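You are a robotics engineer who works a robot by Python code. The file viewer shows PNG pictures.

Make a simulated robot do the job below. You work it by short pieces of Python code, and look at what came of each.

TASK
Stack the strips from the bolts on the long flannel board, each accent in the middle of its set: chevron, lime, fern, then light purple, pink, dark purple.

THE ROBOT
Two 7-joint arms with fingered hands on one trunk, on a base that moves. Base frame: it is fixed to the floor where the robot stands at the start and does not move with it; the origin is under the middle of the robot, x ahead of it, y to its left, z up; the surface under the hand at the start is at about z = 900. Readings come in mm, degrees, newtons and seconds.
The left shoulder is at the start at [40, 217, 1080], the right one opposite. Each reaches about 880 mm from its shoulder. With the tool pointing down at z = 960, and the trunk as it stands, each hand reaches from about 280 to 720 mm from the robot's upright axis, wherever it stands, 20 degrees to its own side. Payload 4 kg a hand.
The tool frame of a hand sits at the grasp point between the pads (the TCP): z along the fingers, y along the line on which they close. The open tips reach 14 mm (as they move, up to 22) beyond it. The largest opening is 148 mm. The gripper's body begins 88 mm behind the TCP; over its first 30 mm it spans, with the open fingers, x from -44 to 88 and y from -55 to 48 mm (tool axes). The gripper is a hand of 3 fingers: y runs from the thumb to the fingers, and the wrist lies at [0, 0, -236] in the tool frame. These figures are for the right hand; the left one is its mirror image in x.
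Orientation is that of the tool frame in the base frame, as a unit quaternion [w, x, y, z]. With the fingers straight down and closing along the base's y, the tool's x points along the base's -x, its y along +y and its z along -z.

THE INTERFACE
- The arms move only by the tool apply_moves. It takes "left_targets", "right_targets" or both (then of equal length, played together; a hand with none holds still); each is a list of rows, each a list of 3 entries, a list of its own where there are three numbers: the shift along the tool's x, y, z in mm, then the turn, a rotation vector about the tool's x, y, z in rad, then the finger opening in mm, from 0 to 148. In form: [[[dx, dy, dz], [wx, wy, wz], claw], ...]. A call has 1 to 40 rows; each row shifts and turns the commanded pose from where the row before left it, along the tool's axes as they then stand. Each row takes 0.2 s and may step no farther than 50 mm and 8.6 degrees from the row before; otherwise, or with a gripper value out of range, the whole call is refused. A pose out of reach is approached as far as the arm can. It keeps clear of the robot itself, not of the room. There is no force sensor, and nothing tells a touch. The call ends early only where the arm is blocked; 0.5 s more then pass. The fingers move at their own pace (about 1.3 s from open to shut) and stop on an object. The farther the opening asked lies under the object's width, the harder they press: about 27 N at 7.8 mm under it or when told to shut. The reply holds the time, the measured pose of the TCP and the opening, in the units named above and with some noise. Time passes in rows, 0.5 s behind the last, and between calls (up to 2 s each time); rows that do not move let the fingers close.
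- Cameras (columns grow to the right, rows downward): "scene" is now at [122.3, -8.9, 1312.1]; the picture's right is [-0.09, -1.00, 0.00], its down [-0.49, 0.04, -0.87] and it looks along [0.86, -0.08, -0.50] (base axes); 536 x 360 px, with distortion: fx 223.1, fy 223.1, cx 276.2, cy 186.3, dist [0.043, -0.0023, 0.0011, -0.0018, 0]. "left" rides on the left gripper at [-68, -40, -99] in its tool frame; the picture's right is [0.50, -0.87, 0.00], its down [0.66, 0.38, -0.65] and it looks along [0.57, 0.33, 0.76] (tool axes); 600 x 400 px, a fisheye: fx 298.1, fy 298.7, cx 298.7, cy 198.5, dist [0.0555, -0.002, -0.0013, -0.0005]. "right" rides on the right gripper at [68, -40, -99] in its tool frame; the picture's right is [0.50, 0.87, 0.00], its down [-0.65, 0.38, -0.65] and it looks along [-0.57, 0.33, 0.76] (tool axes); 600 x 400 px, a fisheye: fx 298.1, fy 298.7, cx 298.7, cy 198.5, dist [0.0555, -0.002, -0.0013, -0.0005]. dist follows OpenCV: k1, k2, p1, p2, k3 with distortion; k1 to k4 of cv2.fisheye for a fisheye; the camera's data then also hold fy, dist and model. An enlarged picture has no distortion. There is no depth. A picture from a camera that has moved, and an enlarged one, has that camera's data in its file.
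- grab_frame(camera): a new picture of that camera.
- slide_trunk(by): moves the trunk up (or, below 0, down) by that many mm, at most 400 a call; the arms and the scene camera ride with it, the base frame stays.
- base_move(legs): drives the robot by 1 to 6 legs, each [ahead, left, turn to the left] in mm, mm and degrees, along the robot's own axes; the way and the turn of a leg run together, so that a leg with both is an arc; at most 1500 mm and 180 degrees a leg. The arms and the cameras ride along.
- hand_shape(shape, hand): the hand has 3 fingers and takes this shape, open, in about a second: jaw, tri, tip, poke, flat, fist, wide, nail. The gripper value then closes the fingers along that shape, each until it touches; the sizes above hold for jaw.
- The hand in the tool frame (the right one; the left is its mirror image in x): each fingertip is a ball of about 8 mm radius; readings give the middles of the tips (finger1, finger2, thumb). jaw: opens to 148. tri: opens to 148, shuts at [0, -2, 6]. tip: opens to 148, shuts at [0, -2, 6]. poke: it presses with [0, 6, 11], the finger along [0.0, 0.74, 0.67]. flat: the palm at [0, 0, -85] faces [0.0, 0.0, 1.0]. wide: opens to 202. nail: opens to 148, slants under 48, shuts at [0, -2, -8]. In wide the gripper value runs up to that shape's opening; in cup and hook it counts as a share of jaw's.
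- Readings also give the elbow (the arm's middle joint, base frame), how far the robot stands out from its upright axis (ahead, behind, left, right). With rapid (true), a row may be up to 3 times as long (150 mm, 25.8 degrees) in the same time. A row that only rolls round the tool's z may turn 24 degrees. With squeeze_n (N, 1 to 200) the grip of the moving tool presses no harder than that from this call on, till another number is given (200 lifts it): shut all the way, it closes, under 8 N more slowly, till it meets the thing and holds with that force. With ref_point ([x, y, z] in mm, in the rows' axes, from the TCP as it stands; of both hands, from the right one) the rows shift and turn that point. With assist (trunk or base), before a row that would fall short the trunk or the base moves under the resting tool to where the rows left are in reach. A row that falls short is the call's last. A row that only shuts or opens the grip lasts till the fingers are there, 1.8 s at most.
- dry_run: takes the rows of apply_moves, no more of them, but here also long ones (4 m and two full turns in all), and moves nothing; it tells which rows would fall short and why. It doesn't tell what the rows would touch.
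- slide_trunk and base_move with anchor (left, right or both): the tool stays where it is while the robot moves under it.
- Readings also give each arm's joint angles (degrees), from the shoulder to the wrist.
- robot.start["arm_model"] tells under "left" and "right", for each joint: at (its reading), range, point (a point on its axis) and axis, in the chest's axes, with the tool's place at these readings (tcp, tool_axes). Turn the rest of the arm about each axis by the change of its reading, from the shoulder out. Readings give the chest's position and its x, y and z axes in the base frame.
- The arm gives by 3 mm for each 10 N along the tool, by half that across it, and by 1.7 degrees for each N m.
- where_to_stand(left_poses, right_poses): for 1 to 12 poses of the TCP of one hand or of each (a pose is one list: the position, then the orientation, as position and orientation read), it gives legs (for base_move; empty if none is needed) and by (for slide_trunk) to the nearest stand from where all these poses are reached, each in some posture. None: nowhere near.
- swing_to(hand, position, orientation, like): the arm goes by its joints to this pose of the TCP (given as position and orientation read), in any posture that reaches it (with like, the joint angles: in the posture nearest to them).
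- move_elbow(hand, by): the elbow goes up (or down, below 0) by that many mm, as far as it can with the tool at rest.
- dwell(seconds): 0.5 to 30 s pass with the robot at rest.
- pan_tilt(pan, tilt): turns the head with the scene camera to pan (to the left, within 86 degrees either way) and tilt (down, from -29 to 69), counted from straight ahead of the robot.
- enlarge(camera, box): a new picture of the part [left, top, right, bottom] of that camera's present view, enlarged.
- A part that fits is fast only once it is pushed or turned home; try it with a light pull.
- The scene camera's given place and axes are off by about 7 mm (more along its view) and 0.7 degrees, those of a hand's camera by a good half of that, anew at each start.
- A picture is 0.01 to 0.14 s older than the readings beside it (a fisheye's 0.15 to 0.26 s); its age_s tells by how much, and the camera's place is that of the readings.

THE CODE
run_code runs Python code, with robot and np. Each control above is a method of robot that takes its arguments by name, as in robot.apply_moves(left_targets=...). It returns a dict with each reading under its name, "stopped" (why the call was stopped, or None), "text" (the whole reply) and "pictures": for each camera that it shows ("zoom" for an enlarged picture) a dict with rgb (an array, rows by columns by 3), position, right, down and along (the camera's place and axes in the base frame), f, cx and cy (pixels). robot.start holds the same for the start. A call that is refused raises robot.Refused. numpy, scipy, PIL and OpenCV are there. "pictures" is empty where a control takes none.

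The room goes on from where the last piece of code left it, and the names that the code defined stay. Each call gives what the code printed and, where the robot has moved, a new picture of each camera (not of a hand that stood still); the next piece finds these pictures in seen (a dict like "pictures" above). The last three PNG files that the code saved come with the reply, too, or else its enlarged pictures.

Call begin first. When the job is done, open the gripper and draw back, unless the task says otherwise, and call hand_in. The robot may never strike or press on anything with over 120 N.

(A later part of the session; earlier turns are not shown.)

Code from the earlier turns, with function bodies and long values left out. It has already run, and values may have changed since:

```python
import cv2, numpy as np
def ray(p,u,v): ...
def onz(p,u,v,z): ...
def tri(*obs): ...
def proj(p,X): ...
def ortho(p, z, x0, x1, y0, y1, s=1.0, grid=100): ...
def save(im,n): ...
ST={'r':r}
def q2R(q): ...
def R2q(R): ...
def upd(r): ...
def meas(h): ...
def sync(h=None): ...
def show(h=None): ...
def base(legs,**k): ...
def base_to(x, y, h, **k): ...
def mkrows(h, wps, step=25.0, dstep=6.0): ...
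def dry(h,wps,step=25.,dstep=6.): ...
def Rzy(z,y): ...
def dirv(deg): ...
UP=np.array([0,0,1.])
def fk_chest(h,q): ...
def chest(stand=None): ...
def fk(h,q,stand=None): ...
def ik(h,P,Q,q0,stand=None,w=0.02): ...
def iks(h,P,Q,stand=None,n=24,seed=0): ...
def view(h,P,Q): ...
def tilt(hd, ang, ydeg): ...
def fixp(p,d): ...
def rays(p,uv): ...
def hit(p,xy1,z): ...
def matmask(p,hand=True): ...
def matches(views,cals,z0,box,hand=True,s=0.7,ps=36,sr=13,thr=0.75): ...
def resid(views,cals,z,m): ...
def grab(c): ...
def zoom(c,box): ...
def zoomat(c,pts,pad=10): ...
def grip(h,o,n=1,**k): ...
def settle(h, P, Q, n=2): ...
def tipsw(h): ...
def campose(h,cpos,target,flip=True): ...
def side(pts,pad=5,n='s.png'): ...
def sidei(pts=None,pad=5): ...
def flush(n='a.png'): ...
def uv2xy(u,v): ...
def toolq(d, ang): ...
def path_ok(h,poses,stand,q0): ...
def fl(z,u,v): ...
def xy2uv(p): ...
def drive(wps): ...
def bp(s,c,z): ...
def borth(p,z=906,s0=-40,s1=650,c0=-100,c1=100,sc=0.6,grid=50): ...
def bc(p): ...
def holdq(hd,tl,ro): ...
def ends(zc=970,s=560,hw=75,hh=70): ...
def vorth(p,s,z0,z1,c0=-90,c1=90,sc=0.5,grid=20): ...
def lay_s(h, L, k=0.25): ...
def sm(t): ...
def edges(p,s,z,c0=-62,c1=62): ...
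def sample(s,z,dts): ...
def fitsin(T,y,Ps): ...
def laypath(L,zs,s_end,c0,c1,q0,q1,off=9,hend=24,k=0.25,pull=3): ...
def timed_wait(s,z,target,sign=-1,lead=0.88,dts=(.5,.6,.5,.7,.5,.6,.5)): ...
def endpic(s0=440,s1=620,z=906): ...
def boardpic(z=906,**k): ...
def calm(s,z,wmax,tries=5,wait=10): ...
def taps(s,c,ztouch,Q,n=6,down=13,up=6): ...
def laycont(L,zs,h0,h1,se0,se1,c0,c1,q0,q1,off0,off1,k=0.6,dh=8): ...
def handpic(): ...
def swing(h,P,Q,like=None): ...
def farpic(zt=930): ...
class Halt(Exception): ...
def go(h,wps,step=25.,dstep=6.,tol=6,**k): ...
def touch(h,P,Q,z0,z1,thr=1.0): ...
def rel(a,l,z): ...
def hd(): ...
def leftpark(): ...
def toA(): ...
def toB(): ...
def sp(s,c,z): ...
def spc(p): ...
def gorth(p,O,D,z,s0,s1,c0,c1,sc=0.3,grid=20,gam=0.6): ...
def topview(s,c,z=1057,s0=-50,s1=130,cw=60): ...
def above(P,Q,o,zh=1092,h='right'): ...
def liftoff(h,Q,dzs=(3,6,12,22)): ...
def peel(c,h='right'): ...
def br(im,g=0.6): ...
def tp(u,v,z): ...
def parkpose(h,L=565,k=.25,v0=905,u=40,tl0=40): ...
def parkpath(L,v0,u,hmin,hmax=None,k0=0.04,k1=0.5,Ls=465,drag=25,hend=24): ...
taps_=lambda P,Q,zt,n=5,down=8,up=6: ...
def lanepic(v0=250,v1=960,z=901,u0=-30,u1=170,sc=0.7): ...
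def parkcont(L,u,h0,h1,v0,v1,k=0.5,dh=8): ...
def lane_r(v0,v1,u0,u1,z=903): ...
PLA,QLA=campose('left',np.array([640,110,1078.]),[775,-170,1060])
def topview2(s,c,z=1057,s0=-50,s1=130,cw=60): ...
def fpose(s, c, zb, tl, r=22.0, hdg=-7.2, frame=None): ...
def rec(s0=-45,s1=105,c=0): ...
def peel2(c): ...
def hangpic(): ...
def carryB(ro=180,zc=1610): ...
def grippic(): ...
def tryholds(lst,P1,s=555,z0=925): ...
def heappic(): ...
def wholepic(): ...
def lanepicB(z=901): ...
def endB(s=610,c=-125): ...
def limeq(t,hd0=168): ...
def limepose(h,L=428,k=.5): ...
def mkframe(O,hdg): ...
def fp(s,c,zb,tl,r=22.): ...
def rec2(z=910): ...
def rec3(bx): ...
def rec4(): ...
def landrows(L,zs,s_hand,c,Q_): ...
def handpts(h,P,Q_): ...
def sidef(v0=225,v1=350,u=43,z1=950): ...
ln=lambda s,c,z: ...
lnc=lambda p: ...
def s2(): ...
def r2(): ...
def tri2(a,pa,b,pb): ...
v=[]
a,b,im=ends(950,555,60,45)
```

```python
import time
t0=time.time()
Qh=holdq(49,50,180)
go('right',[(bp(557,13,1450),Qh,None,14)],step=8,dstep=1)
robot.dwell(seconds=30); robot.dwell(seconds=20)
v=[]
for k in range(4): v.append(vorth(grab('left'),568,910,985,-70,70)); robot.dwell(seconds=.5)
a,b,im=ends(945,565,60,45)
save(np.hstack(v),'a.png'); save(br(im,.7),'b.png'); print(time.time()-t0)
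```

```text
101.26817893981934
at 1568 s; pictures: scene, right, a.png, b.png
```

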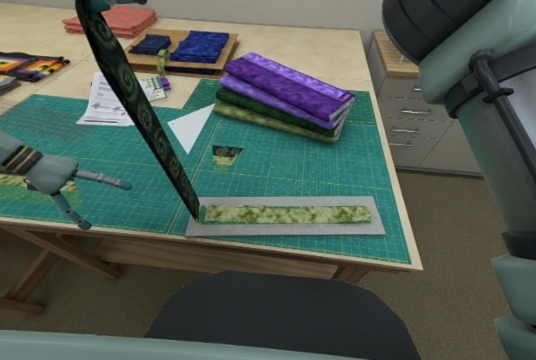

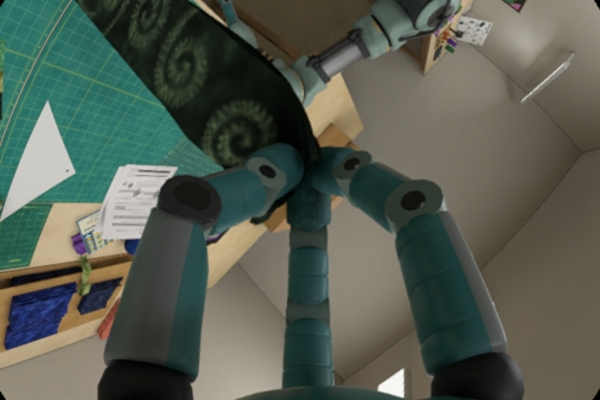

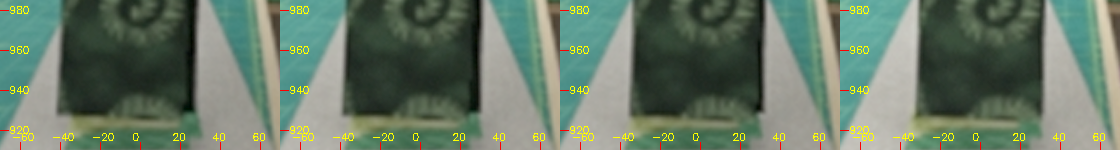

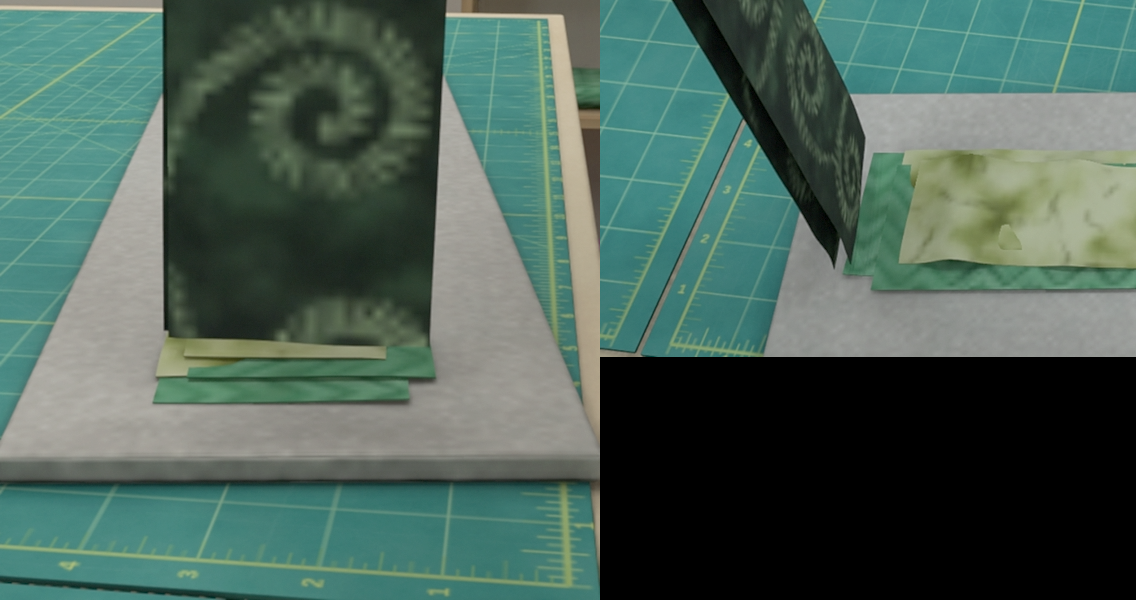

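```python
taps(557,13.5,1430,Qh,n=6,down=4,up=6)
robot.dwell(seconds=1)
v=[]
for k in range(4): v.append(vorth(grab('left'),568,905,980,-70,70)); robot.dwell(seconds=.4)
a,b,im=ends(940,565,60,45)
save(np.hstack(v),'a.png'); save(br(im,.7),'b.png'); print(bc(meas('right')[0]))
```

```text
Traceback (most recent call last):
  File "code171", line 5, in <module>
    for k in range(4): v.append(vorth(grab('left'),568,905,980,-70,70)); robot.dwell(seconds=.4)
                                                                         ~~~~~~~~~~~^^^^^^^^^^^^
Refused: 0.4 is not a number from 0.5 to 30
at 1577 s; pictures: scene, right
```

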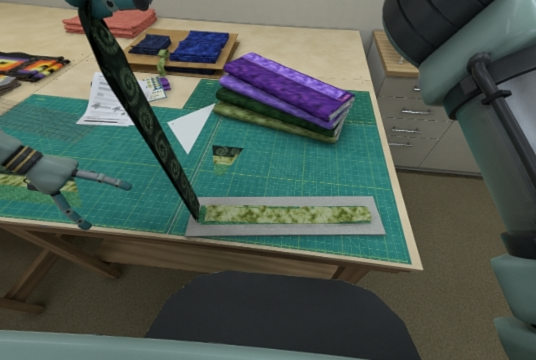

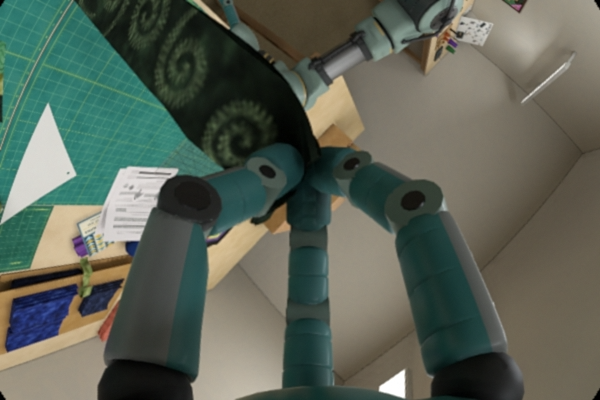

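```python
def swingpic(s=568,z0=905):
    v=[]
    for k in range(4): v.append(vorth(grab('left'),s,z0,z0+70,-70,70)); robot.dwell(seconds=.5)
    return np.hstack(v)
save(swingpic(),'a.png')
a,b,im=ends(940,565,60,45); save(br(im,.7),'b.png'); print(bc(meas('right')[0]))
```

```text
[ 558.4   13.4 1445.8]
at 1579 s; pictures: scene, a.png, b.png
```

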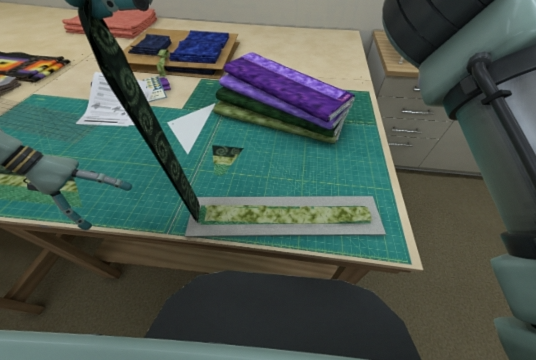

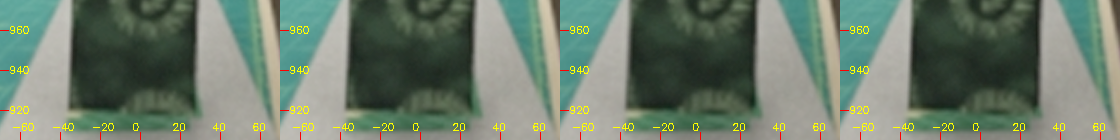

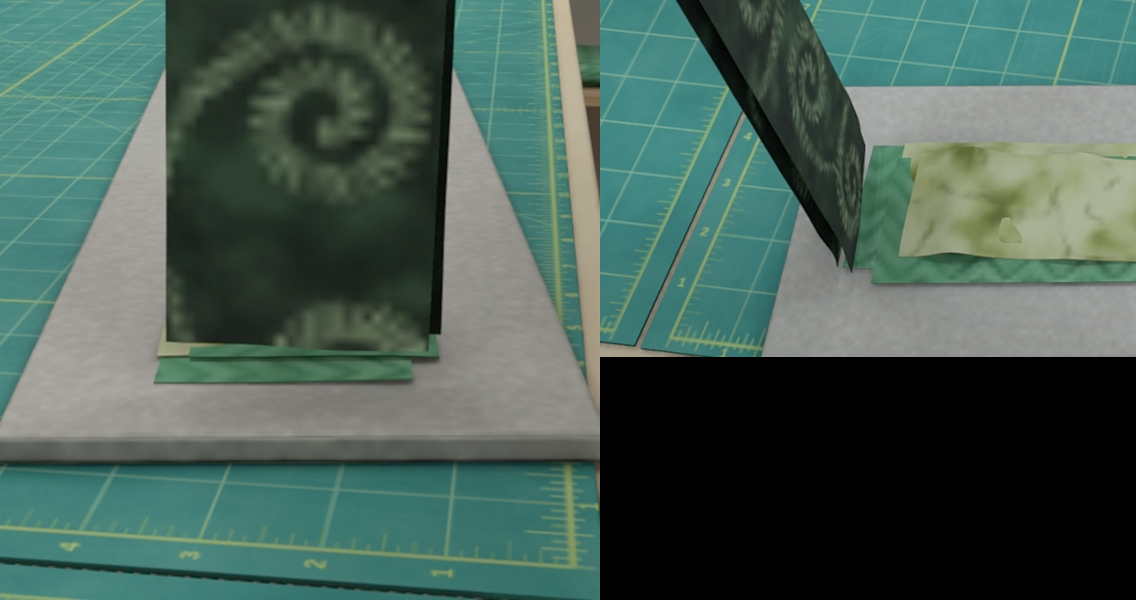

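```python
print(tri2(a,(865,150),b,(167,341)), tri2(a,(838,265),b,(430,351)), tri2(a,(851,271),b,(440,334)))
go('right',[(bp(554,15,1444),Qh,None,10)])
L=524; ZS=907
go('right',landrows(L,ZS,554,15,Qh))
robot.dwell(seconds=1)
a,b,im=ends(940,545,70,45); save(br(im,.7),'b.png'); save(endpic(440,620,909),'a.png'); print(bc(meas('right')[0]))
```

```text
(array([571.4, -31.6, 920. ]), [4.2, 4.2]) (array([571.5,  29.3, 919.2]), [1.3, 1.3]) (array([564.9,  32.6, 920.7]), [1.7, 1.7])
[ 440.9   13.9 1375.7]
at 1585 s; pictures: scene, right, b.png, a.png
```

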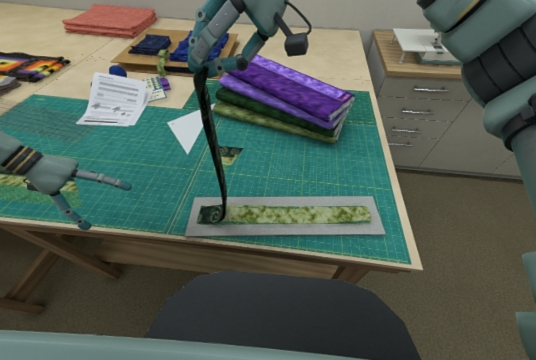

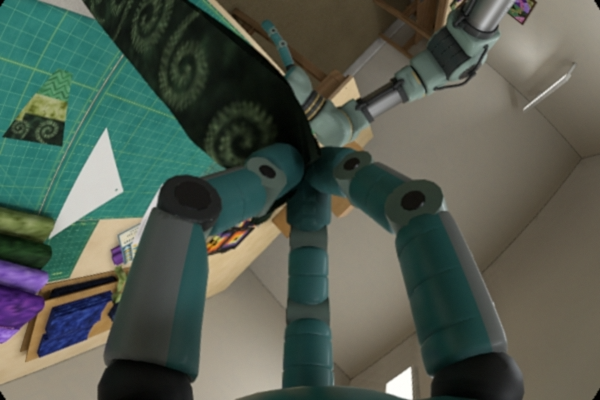

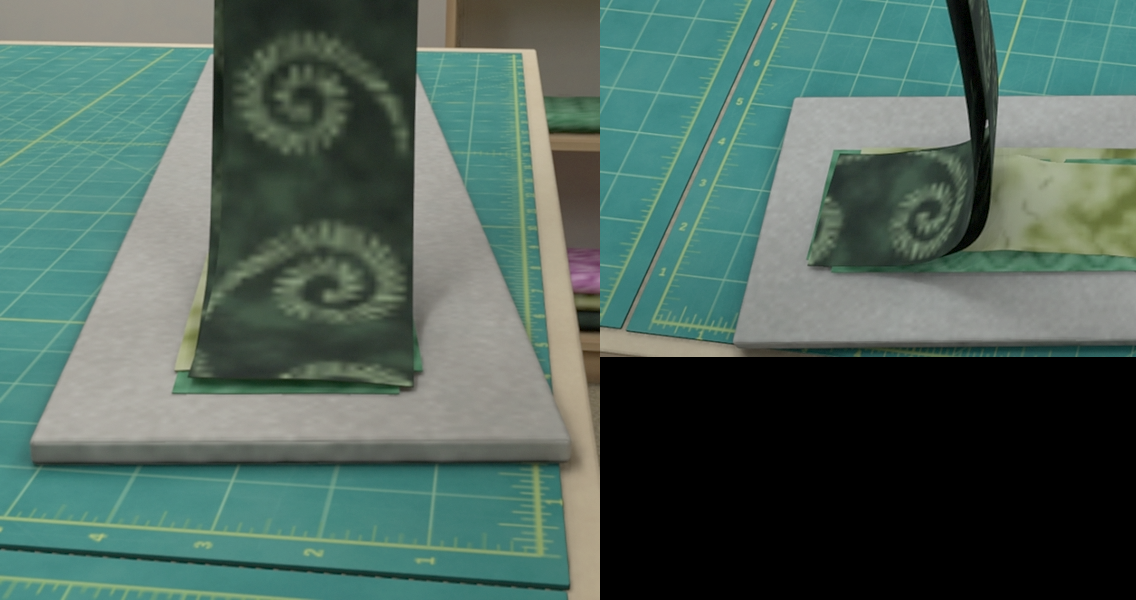

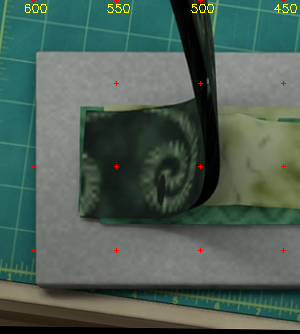

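```python
print([round(lay_s(468,L,k)) for k in (.2,.3,.4,.5,.6)])
off0=571-440-lay_s(468,L,.4); print(off0)
go('right',laycont(L,ZS,468,320,571,571,14.5,10,(49,50,180),(47,50,180),off0,5,k=0.4))
robot.dwell(seconds=1)
def alongpic(zt=1000,s=200):
    z=zoomat('left',[bp(600,-60,900),bp(600,60,900),bp(s,0,zt)],6); return br(z['rgb'][::-1,::-1],.7)
save(boardpic(910),'a.png'); save(alongpic(),'b.png')
```

```text
[95, 104, 110, 116, 120]
20.513705466919347
at 1591 s; pictures: scene, right, a.png, b.png
```

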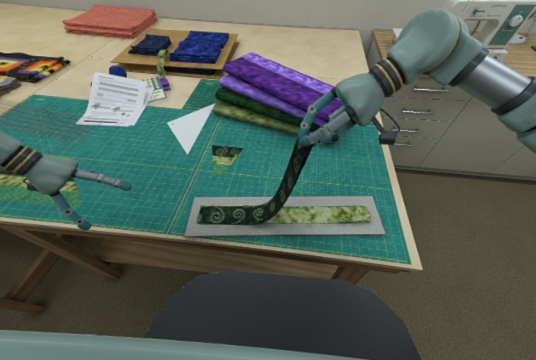

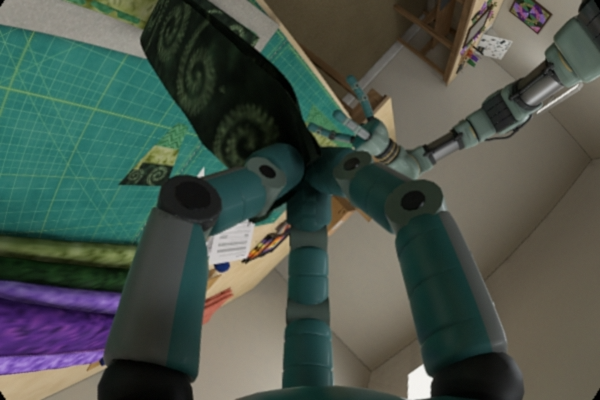

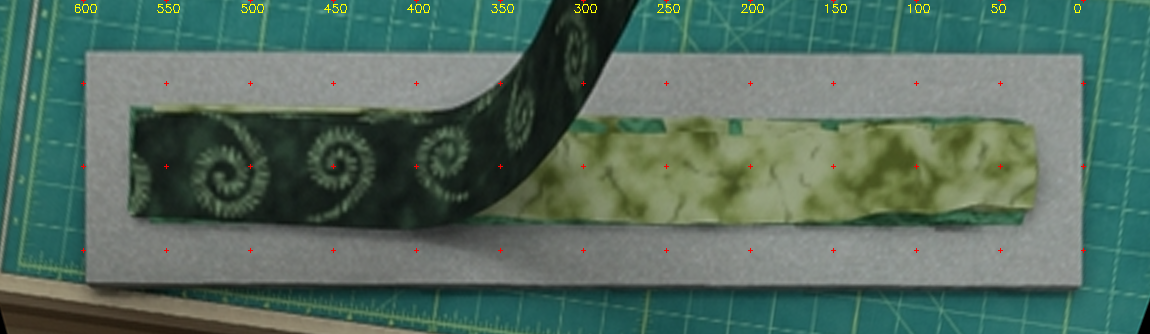

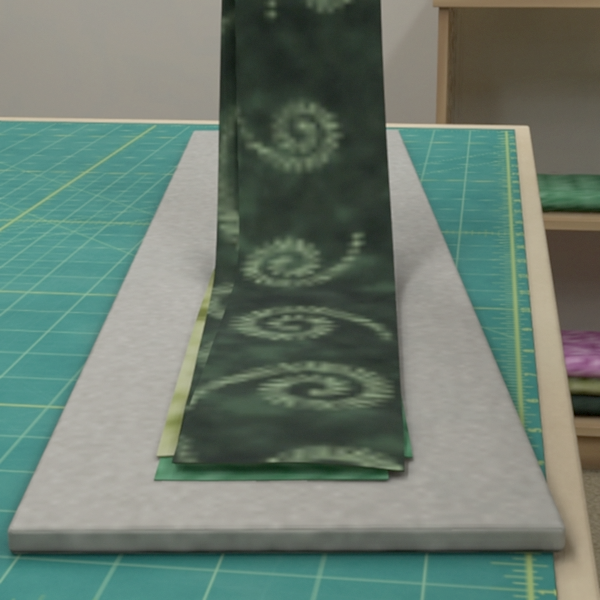

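```python
go('right',laycont(L,ZS+1,319,180,571,571,10,1,(47,50,180),(41,48,180),5,3,k=0.4))
robot.dwell(seconds=1)
save(boardpic(911),'a.png'); save(alongpic(1000,100),'b.png'); print(bc(meas('right')[0]))
```

```text
[ 135.3   -0.7 1088.5]
at 1596 s; pictures: scene, right, a.png, b.png
```

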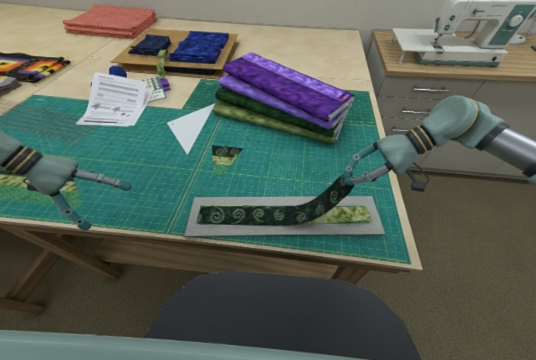

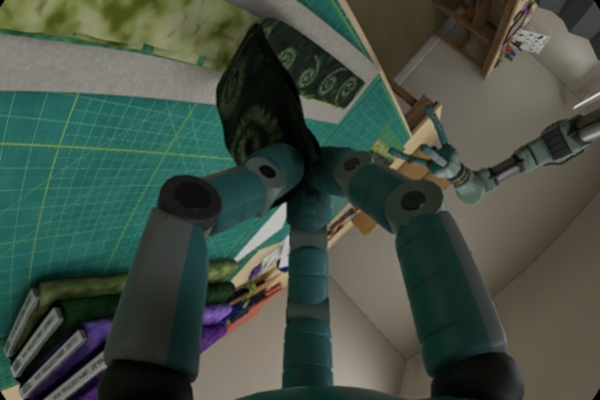

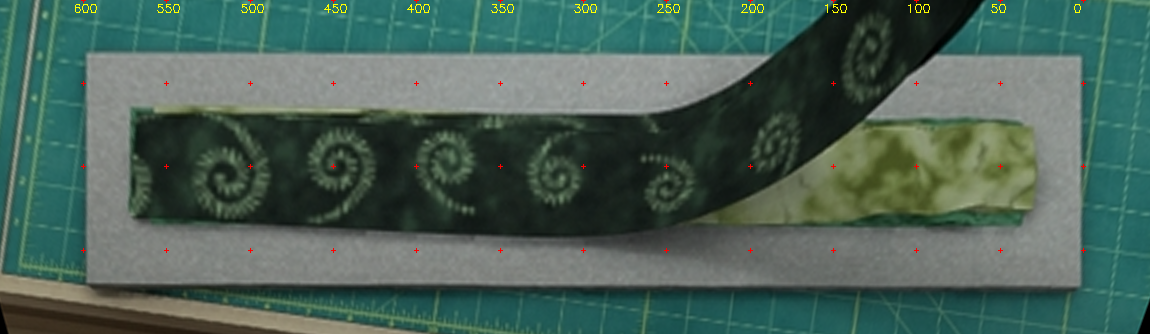

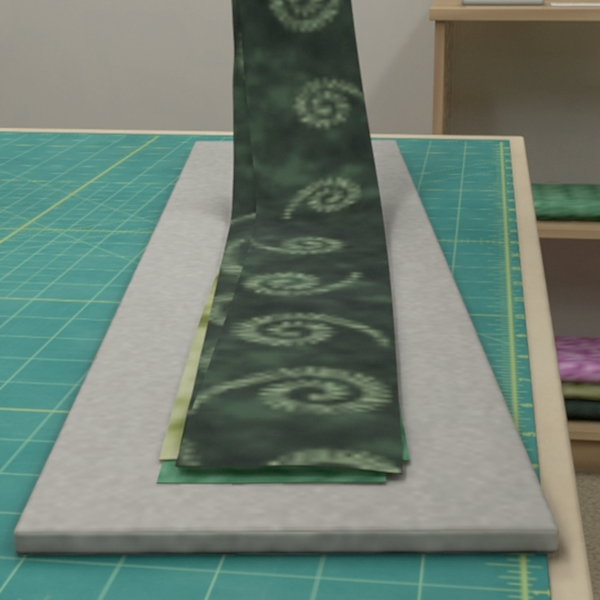

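```python
go('right',laycont(L,ZS+2,179,70,571,571,0,-1,(41,48,180),(36,45,180),3,3,k=0.4))
robot.dwell(seconds=1)
save(boardpic(911),'a.png'); save(alongpic(1000,40),'b.png'); save(grippic(),'c.png'); print(bc(meas('right')[0]))
```

```text
[ 64.7  -1.6 980.4]
at 1600 s; pictures: scene, right, a.png, b.png, c.png
```

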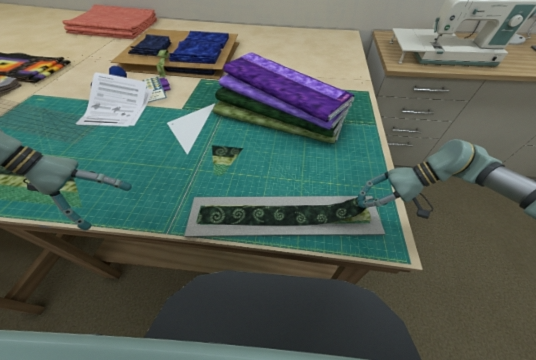

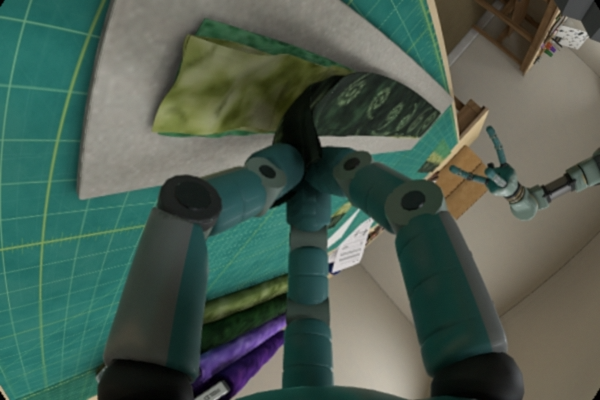

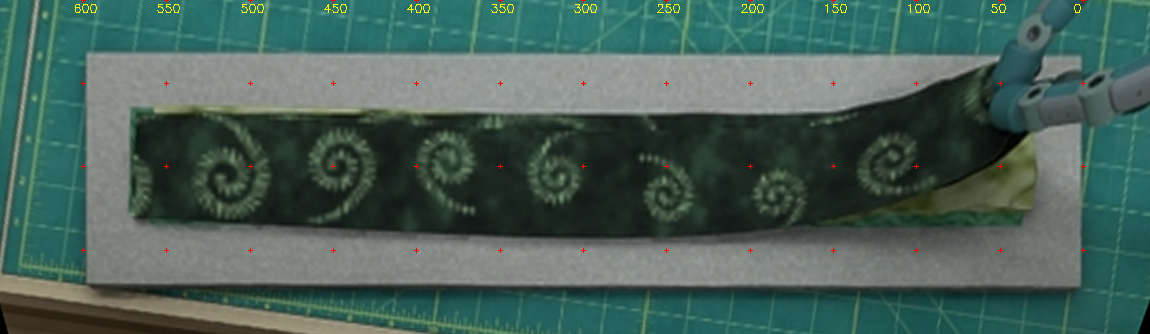

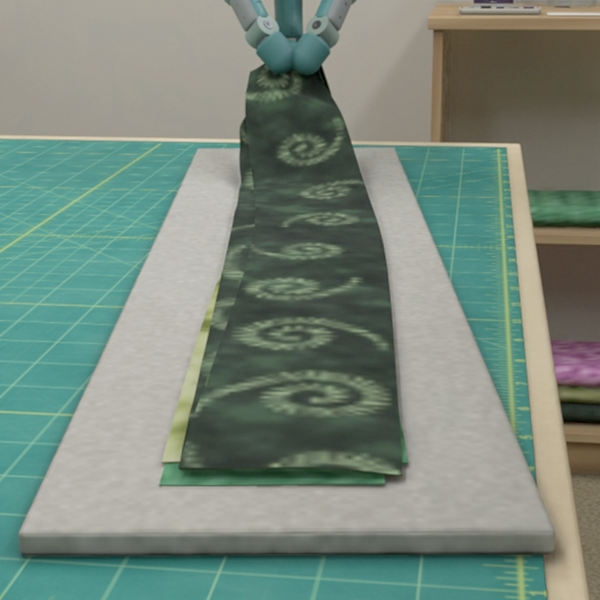

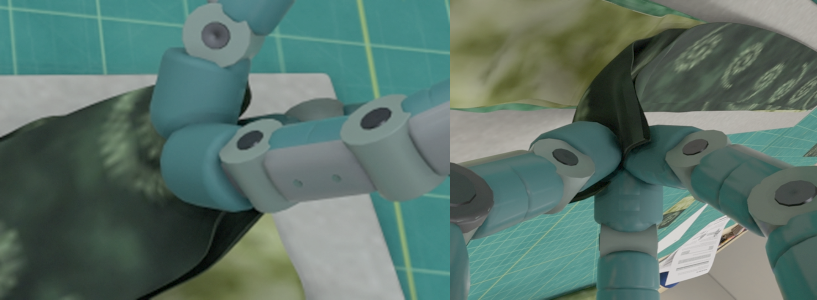

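```python
W=laycont(L,ZS+2,70,27,571,571,-0.5,3,(36,45,180),(34,45,180),3,4,k=0.4,dh=5); print(bc(W[-1][0]))
go('right',W); print(bc(meas('right')[0]))
g0=grippic(); Qe=holdq(34,45,180); pe=bc(W[-1][0])
grip('right',14,3); grip('right',22,2)
g1=grippic()
go('right',[(bp(pe[0]-16,pe[1],pe[2]+10),Qe),(bp(5,pe[1],968),Qe)],step=5)
g2=grippic()
save(boardpic(912),'a.png'); save(farpic(),'b.png'); save(np.vstack([g0,g1,g2]),'c.png')
```

```text
[ 47.1   3.  936. ]
[ 49.    1.6 935.8]
at 1608 s; pictures: scene, right, a.png, b.png, c.png
```

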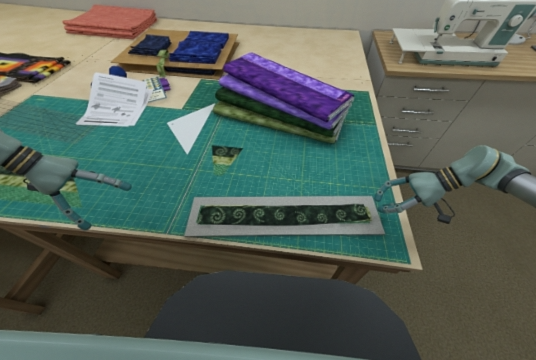

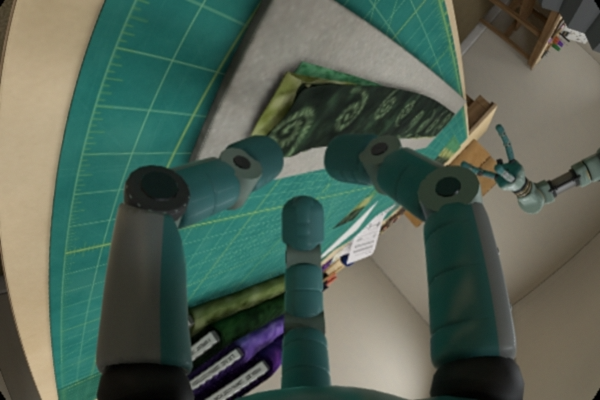

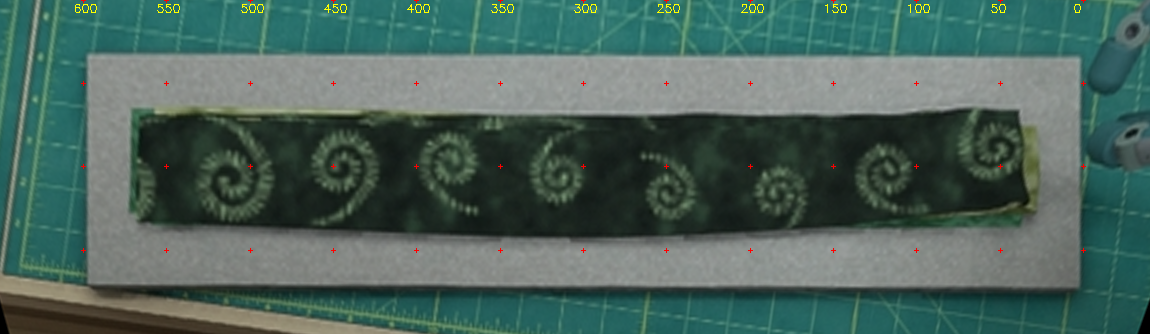

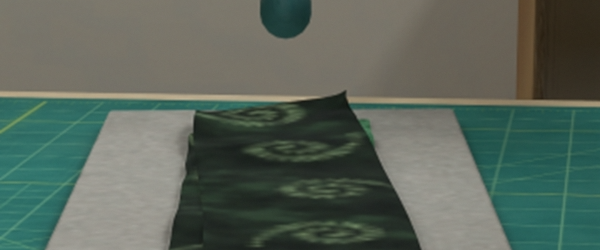

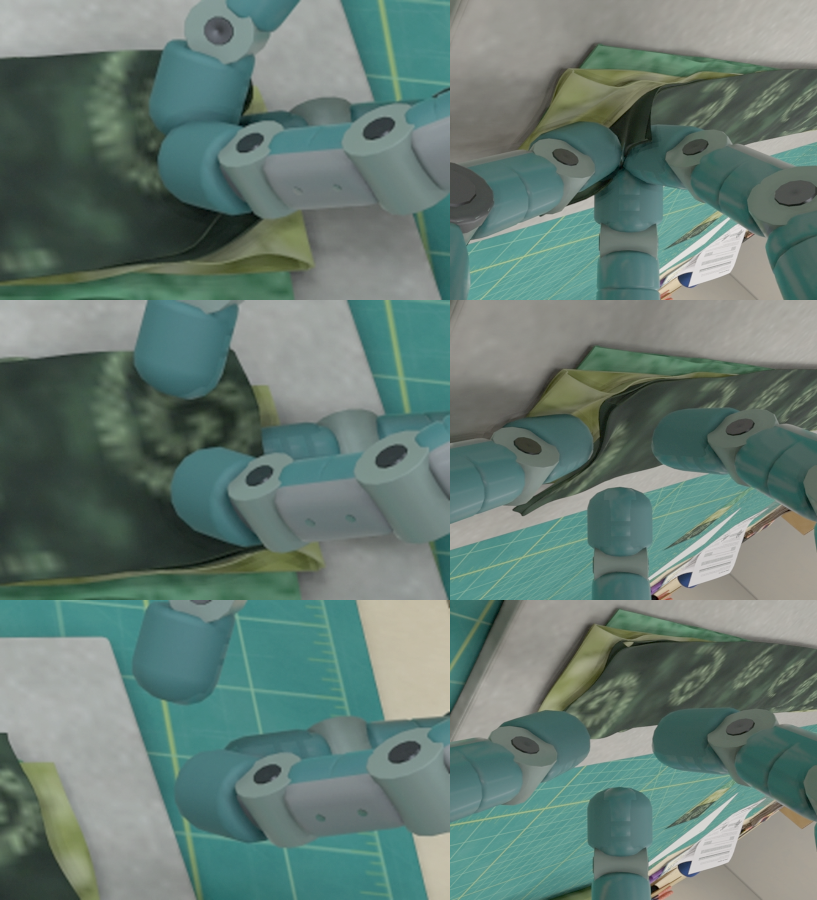

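```python
go('right',[(bp(0,10,1010),holdq(34,30,180),60)],step=15)
robot.dwell(seconds=.5)
zr=zoomat('right',[bp(20,-45,910),bp(20,45,910),bp(130,-45,915),bp(130,45,915)],3)
zs=zoomat('scene',[bp(10,-45,910),bp(10,45,910),bp(130,-45,935),bp(130,45,905)],3)
A=np.zeros((600,536,3),np.uint8); A[:357]=zs['rgb']
save(br(np.hstack([zr['rgb'],A]),.6),'a.png'); save(farpic(),'b.png')
```

```text
at 1610 s; pictures: scene, right, a.png, b.png
```

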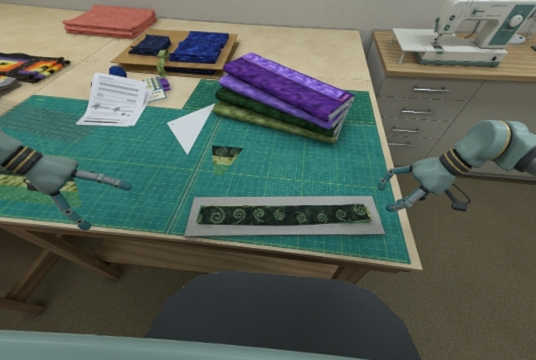

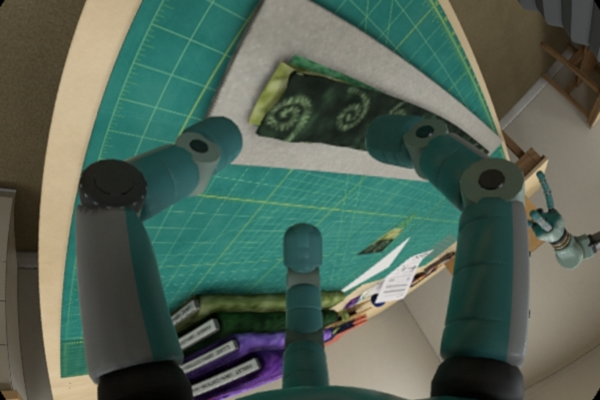

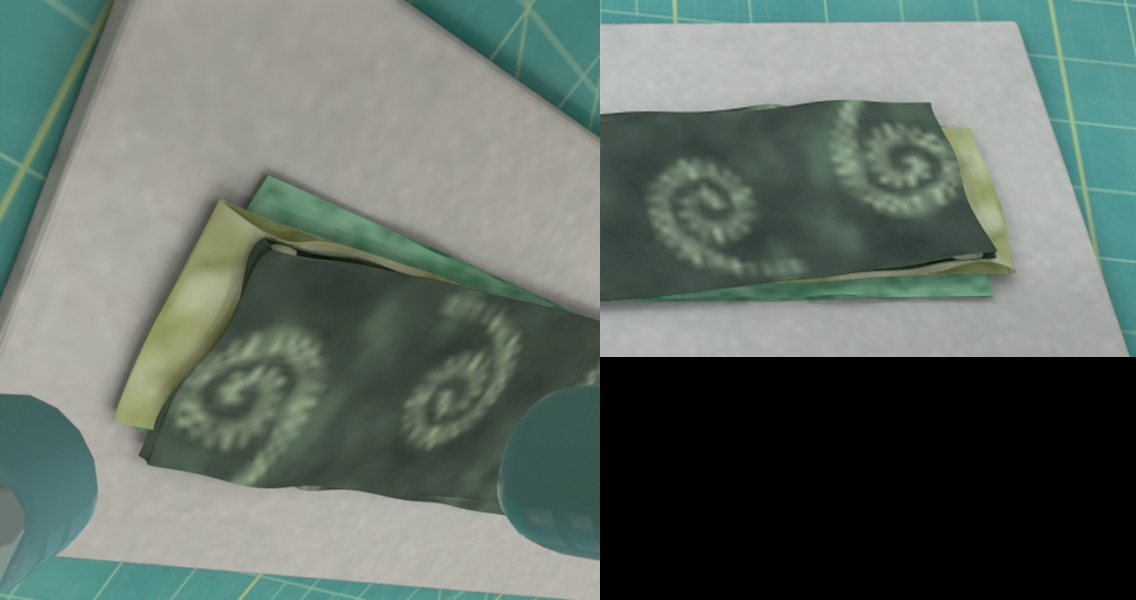

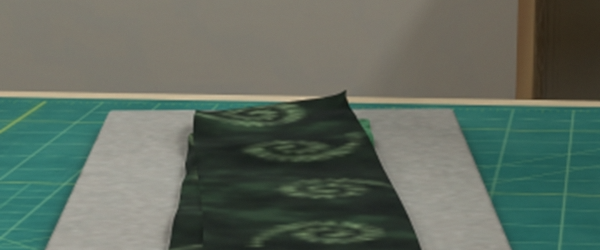

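```python
Qd=holdq(34,10,180)
def pat(pts,zt,Qd=Qd,h='right',up=26):
    for s_,c_ in pts:
        go(h,[(bp(s_,c_,zt+up),Qd)],step=15); settle(h,bp(s_,c_,zt+up),Qd,1)
        go(h,[(bp(s_,c_,zt+5),Qd),(bp(s_,c_,zt),Qd,None,2),(bp(s_,c_,zt),Qd,None,1)],step=8); print(np.round(bc(meas(h)[0]),1),end=' ')
        go(h,[(bp(s_,c_,zt+up),Qd)],step=10)
go('right',[(bp(40,18,975),Qd,0)],step=15); grip('right',0,3,squeeze_n=6)
pat([(42,20),(42,2)],931)
go('right',[(bp(0,10,1010),holdq(34,30,180),60)],step=15)
zr=zoomat('right',[bp(20,-45,910),bp(20,45,910),bp(130,-45,915),bp(130,45,915)],3)
zs=zoomat('scene',[bp(10,-45,910),bp(10,45,910),bp(130,-45,935),bp(130,45,905)],3)
A=np.zeros((600,536,3),np.uint8); A[:357]=zs['rgb']
save(br(np.hstack([zr['rgb'],A]),.6),'a.png'); save(farpic(),'b.png')
```

```text
[ 42.3  20.2 931.2] [ 43.3   1.7 931.3]
at 1622 s; pictures: scene, a.png, b.png
```

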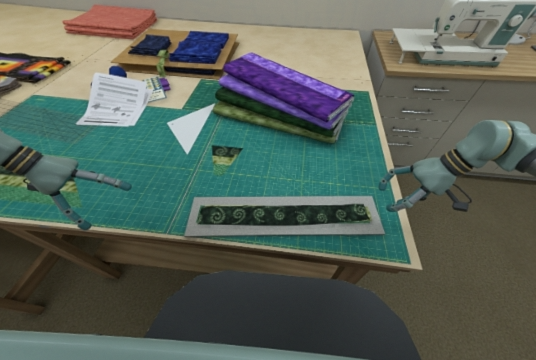

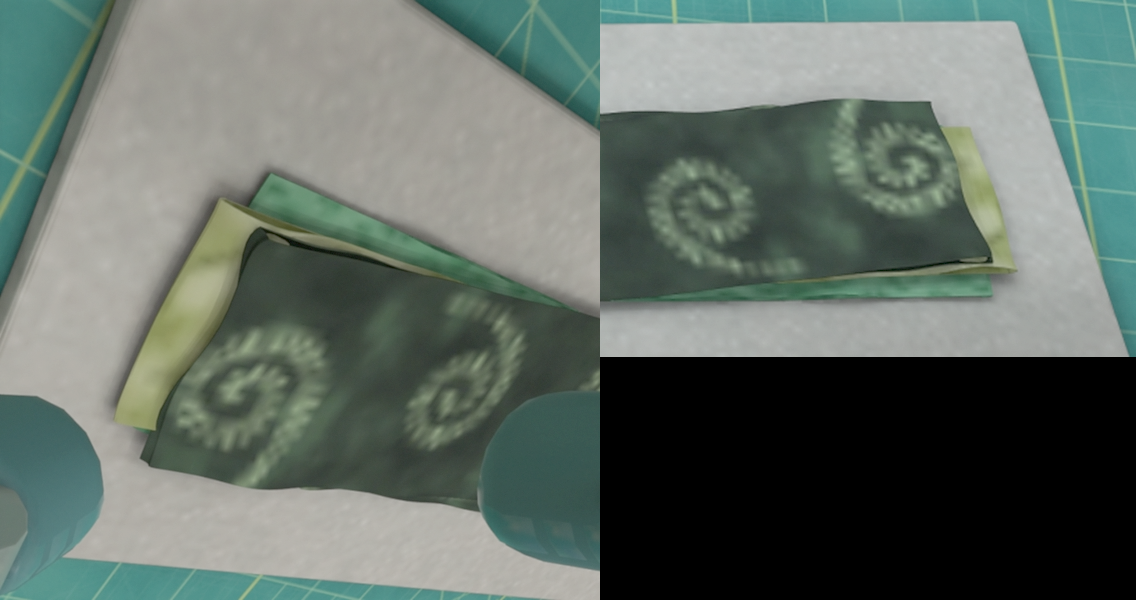

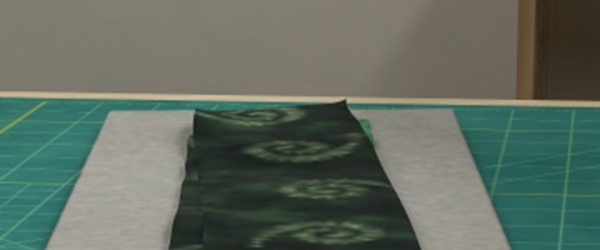

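```python
go('right',[(bp(0,10,1150),holdq(34,20,180),60),(rel(430,-260,1300),holdq(hd()+60,15,180))],step=30)
leftpark()
upd(robot.pan_tilt(pan=0,tilt=45))
toA()
print(ST['r']['right_joint angles'], ST['r']['trunk travel left (down, up)'])
```

```text
at [-337.6  341.9] [162.5, -253.9, 24.7] 1644.3
[109.6, 58.6, -76.3, 111.0, -110.0, 122.4, 136.1] [-498.0, 8.0]
at 1644 s; pictures: scene, right, left
```

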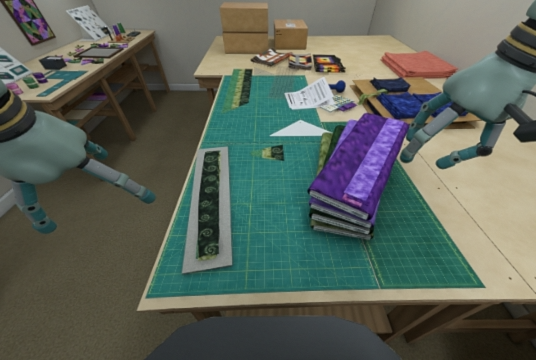

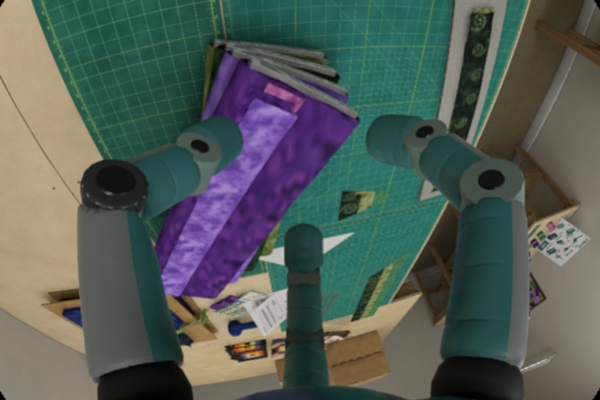

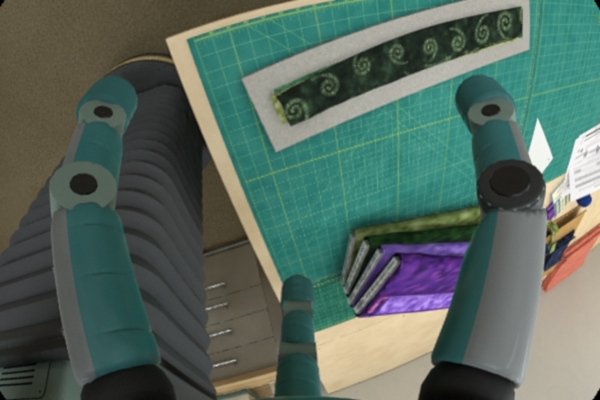

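```python
r=swing('right',tp(150,500,1320),holdq(-7.2,15,180),like=[126,30,-103,104,142,-112,137]); print(r['stopped'], r['right_joint angles'])
print(PLA, xy2uv(PLA[:2]), spc(PLA))
go('left',[(PLA+UP*100,QLA),(PLA,QLA)],step=30)
zr,im=topview2(10,-72,1057,-60,130,60)
save(im,'a.png')
z=zoomat('left',[sp(-50,-40,1045),sp(110,-40,1045),sp(-50,-100,1045),sp(40,-70,1100)],3); save(br(z['rgb'][::-1,::-1],.7),'b.png')
```

```text
None [130.9, 28.6, -106.4, 101.2, 145.9, -110.0, 134.1]
[ 694.2   -3.8 1065.7] [250. 345.] [ -81.1  159.8 1065.7]
at 1661 s; pictures: scene, right, left, a.png, b.png
```

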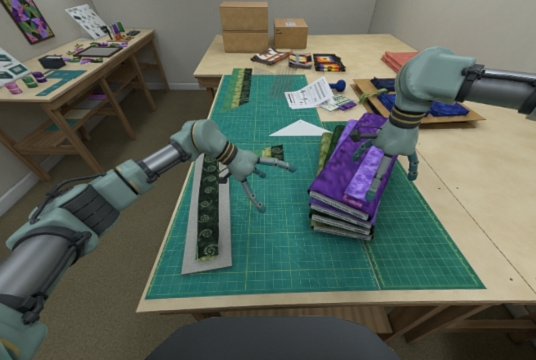

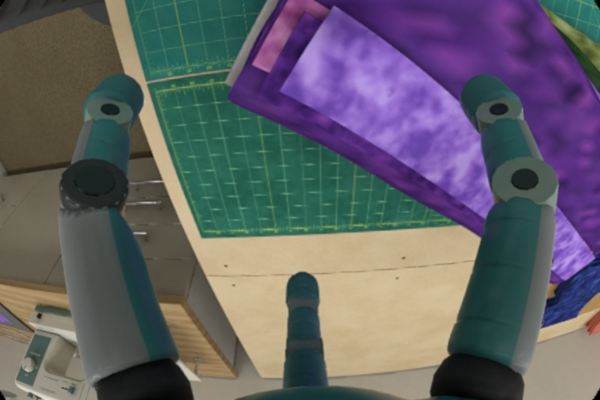

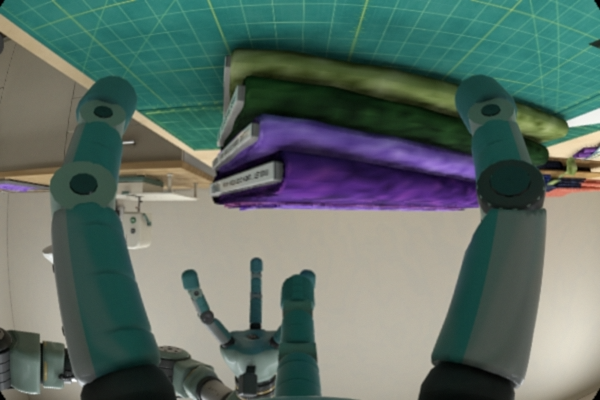

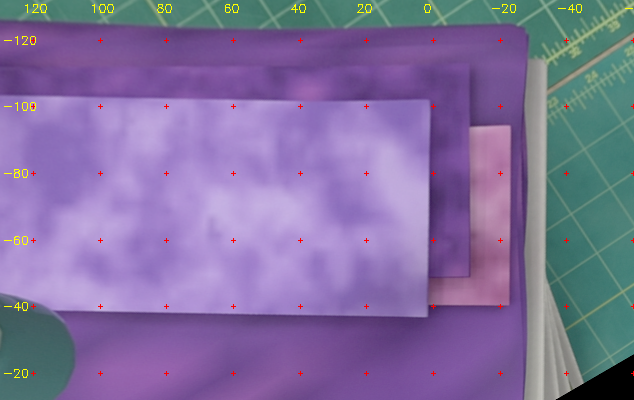

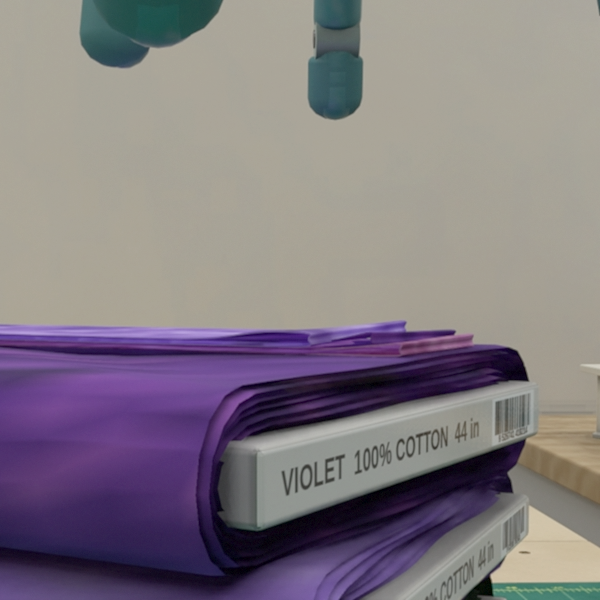

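```python
ims=[];ims2=[]
C0=-69.5; S0=19.5
P_,Q_=fpose(S0,C0,1090,-20,hdg=-7.8)
go('right',[(P_+UP*30,Q_,34)],step=20); grip('right',28,2,squeeze_n=6); go('right',[(P_-UP*14,Q_)],step=10); settle('right',P_-UP*14,Q_)
print([spc(t) for t in tipsw('right')], ST['r']['right_joint angles'])
rec(c=C0)
def touchb(s,c,tl,z0,z1,thr=0.9,r=22,hdg=-7.8):
    for zb in np.arange(z0,z1-.1,-1.):
        P_,Q_=fpose(s,c,zb,tl,r=r,hdg=hdg); go('right',[(P_,Q_)],step=6); e=meas('right')[0][2]-P_[2]; print(zb,round(e,1),end='; ')
        if e>thr: break
    print(); return zb
zb=touchb(S0,C0,-20,1070,1062)
print([spc(t) for t in tipsw('right')]); rec(c=C0); flush()
```

```text
[array([  18.6,  -49.9, 1075.3]), array([  19.1,  -87.9, 1075.6]), array([ -11.4,  -69.2, 1087.7])] [95.2, 34.6, -104.5, 68.0, 151.3, -109.0, 97.8]
1070.0 -0.4; 1069.0 0.1; 1068.0 -0.4; 1067.0 0.3; 1066.0 -0.2; 1065.0 0.3; 1064.0 2.8; 
[array([  19. ,  -49. , 1066.4]), array([  19.4,  -87. , 1066.7]), array([ -11. ,  -68.2, 1078.8])]
at 1671 s; pictures: scene, right, a.png
```

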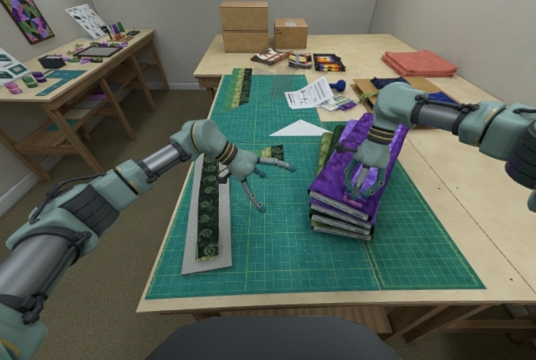

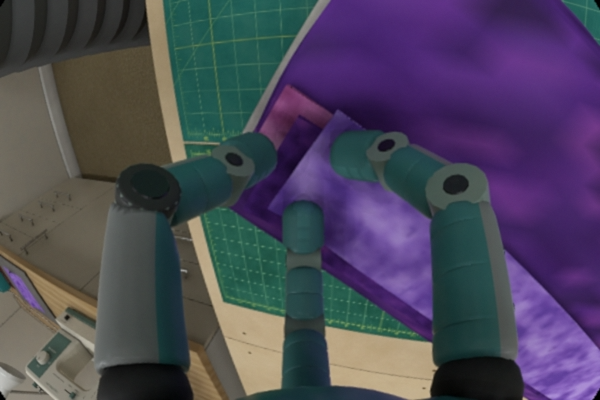

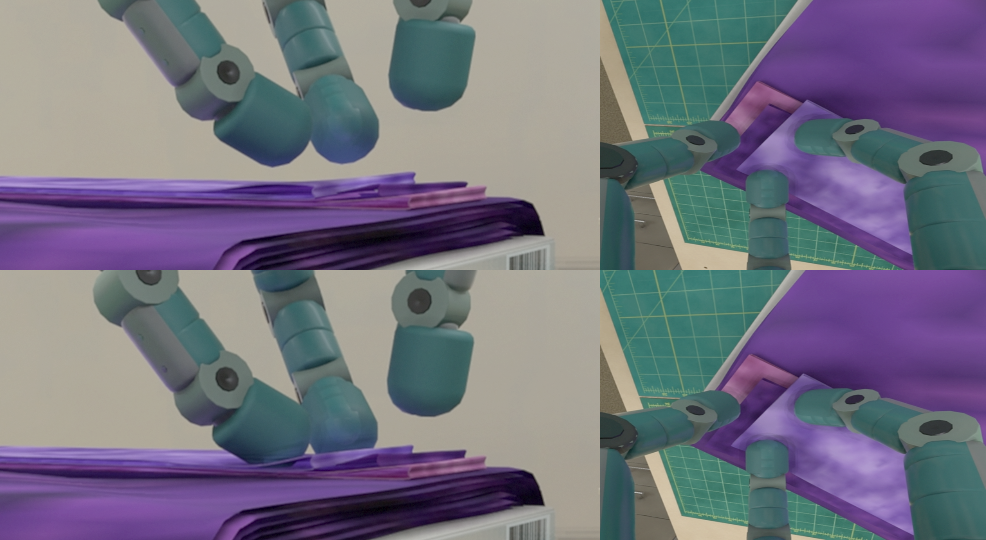

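```python
def dragto(s,c,zb,tl=-20,r=22,hdg=-7.8):
    P_,Q_=fpose(s,c,zb,tl,r=r,hdg=hdg); go('right',[(P_,Q_)],step=3); print(np.round(spc(meas('right')[0])-spc(P_),1),[np.round(spc(t),1).tolist() for t in tipsw('right')])
dragto(S0+12,C0,1064.5); rec(c=C0)
dragto(S0+28,C0-.3,1064.5); rec(c=C0)
flush()
```

```text
[-1.2  1.4  1.5] [[29.6, -48.5, 1065.6], [29.0, -87.2, 1066.5], [-0.4, -67.8, 1078.0]]
[-0.8  1.7 -0.3] [[46.1, -48.6, 1063.8], [46.1, -87.2, 1064.7], [16.0, -67.8, 1076.2]]
at 1674 s; pictures: scene, right, a.png
```

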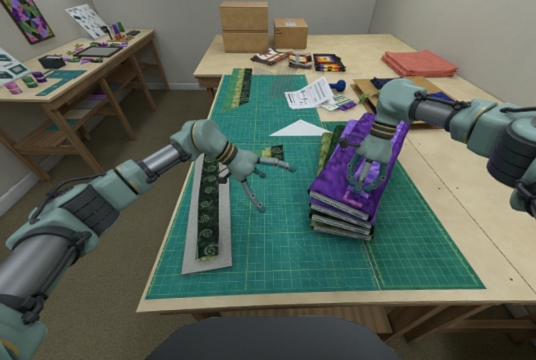

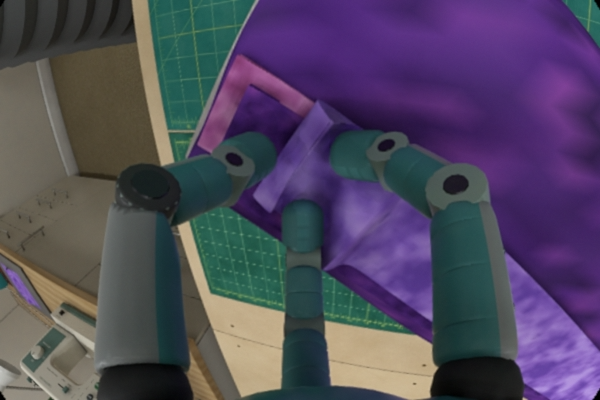

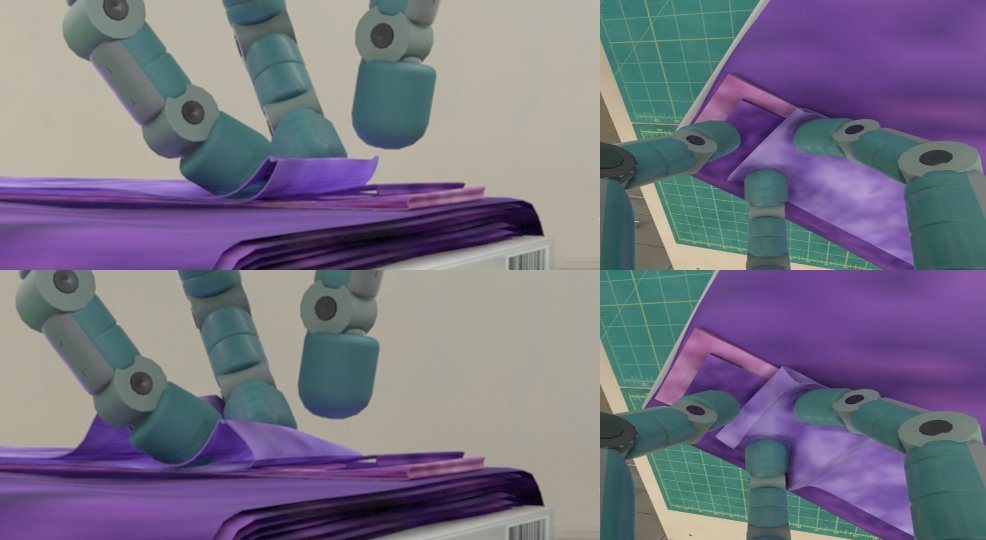

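```python
dragto(S0+45,C0-.6,1064); rec(c=C0); flush()
save(br(zoom('right',[200,70,420,290])['rgb'],.8),'b.png')
z=zoomat('scene',[sp(-30,-30,1050),sp(-30,-115,1050),sp(110,-30,1075),sp(110,-115,1075)],3); save(br(z['rgb'],.8),'c.png')
```

```text
[-1.3  1.   2.4] [[62.5, -49.5, 1066.0], [64.0, -87.7, 1065.7], [32.2, -68.4, 1077.8]]
at 1676 s; pictures: scene, right, a.png, b.png, c.png
```

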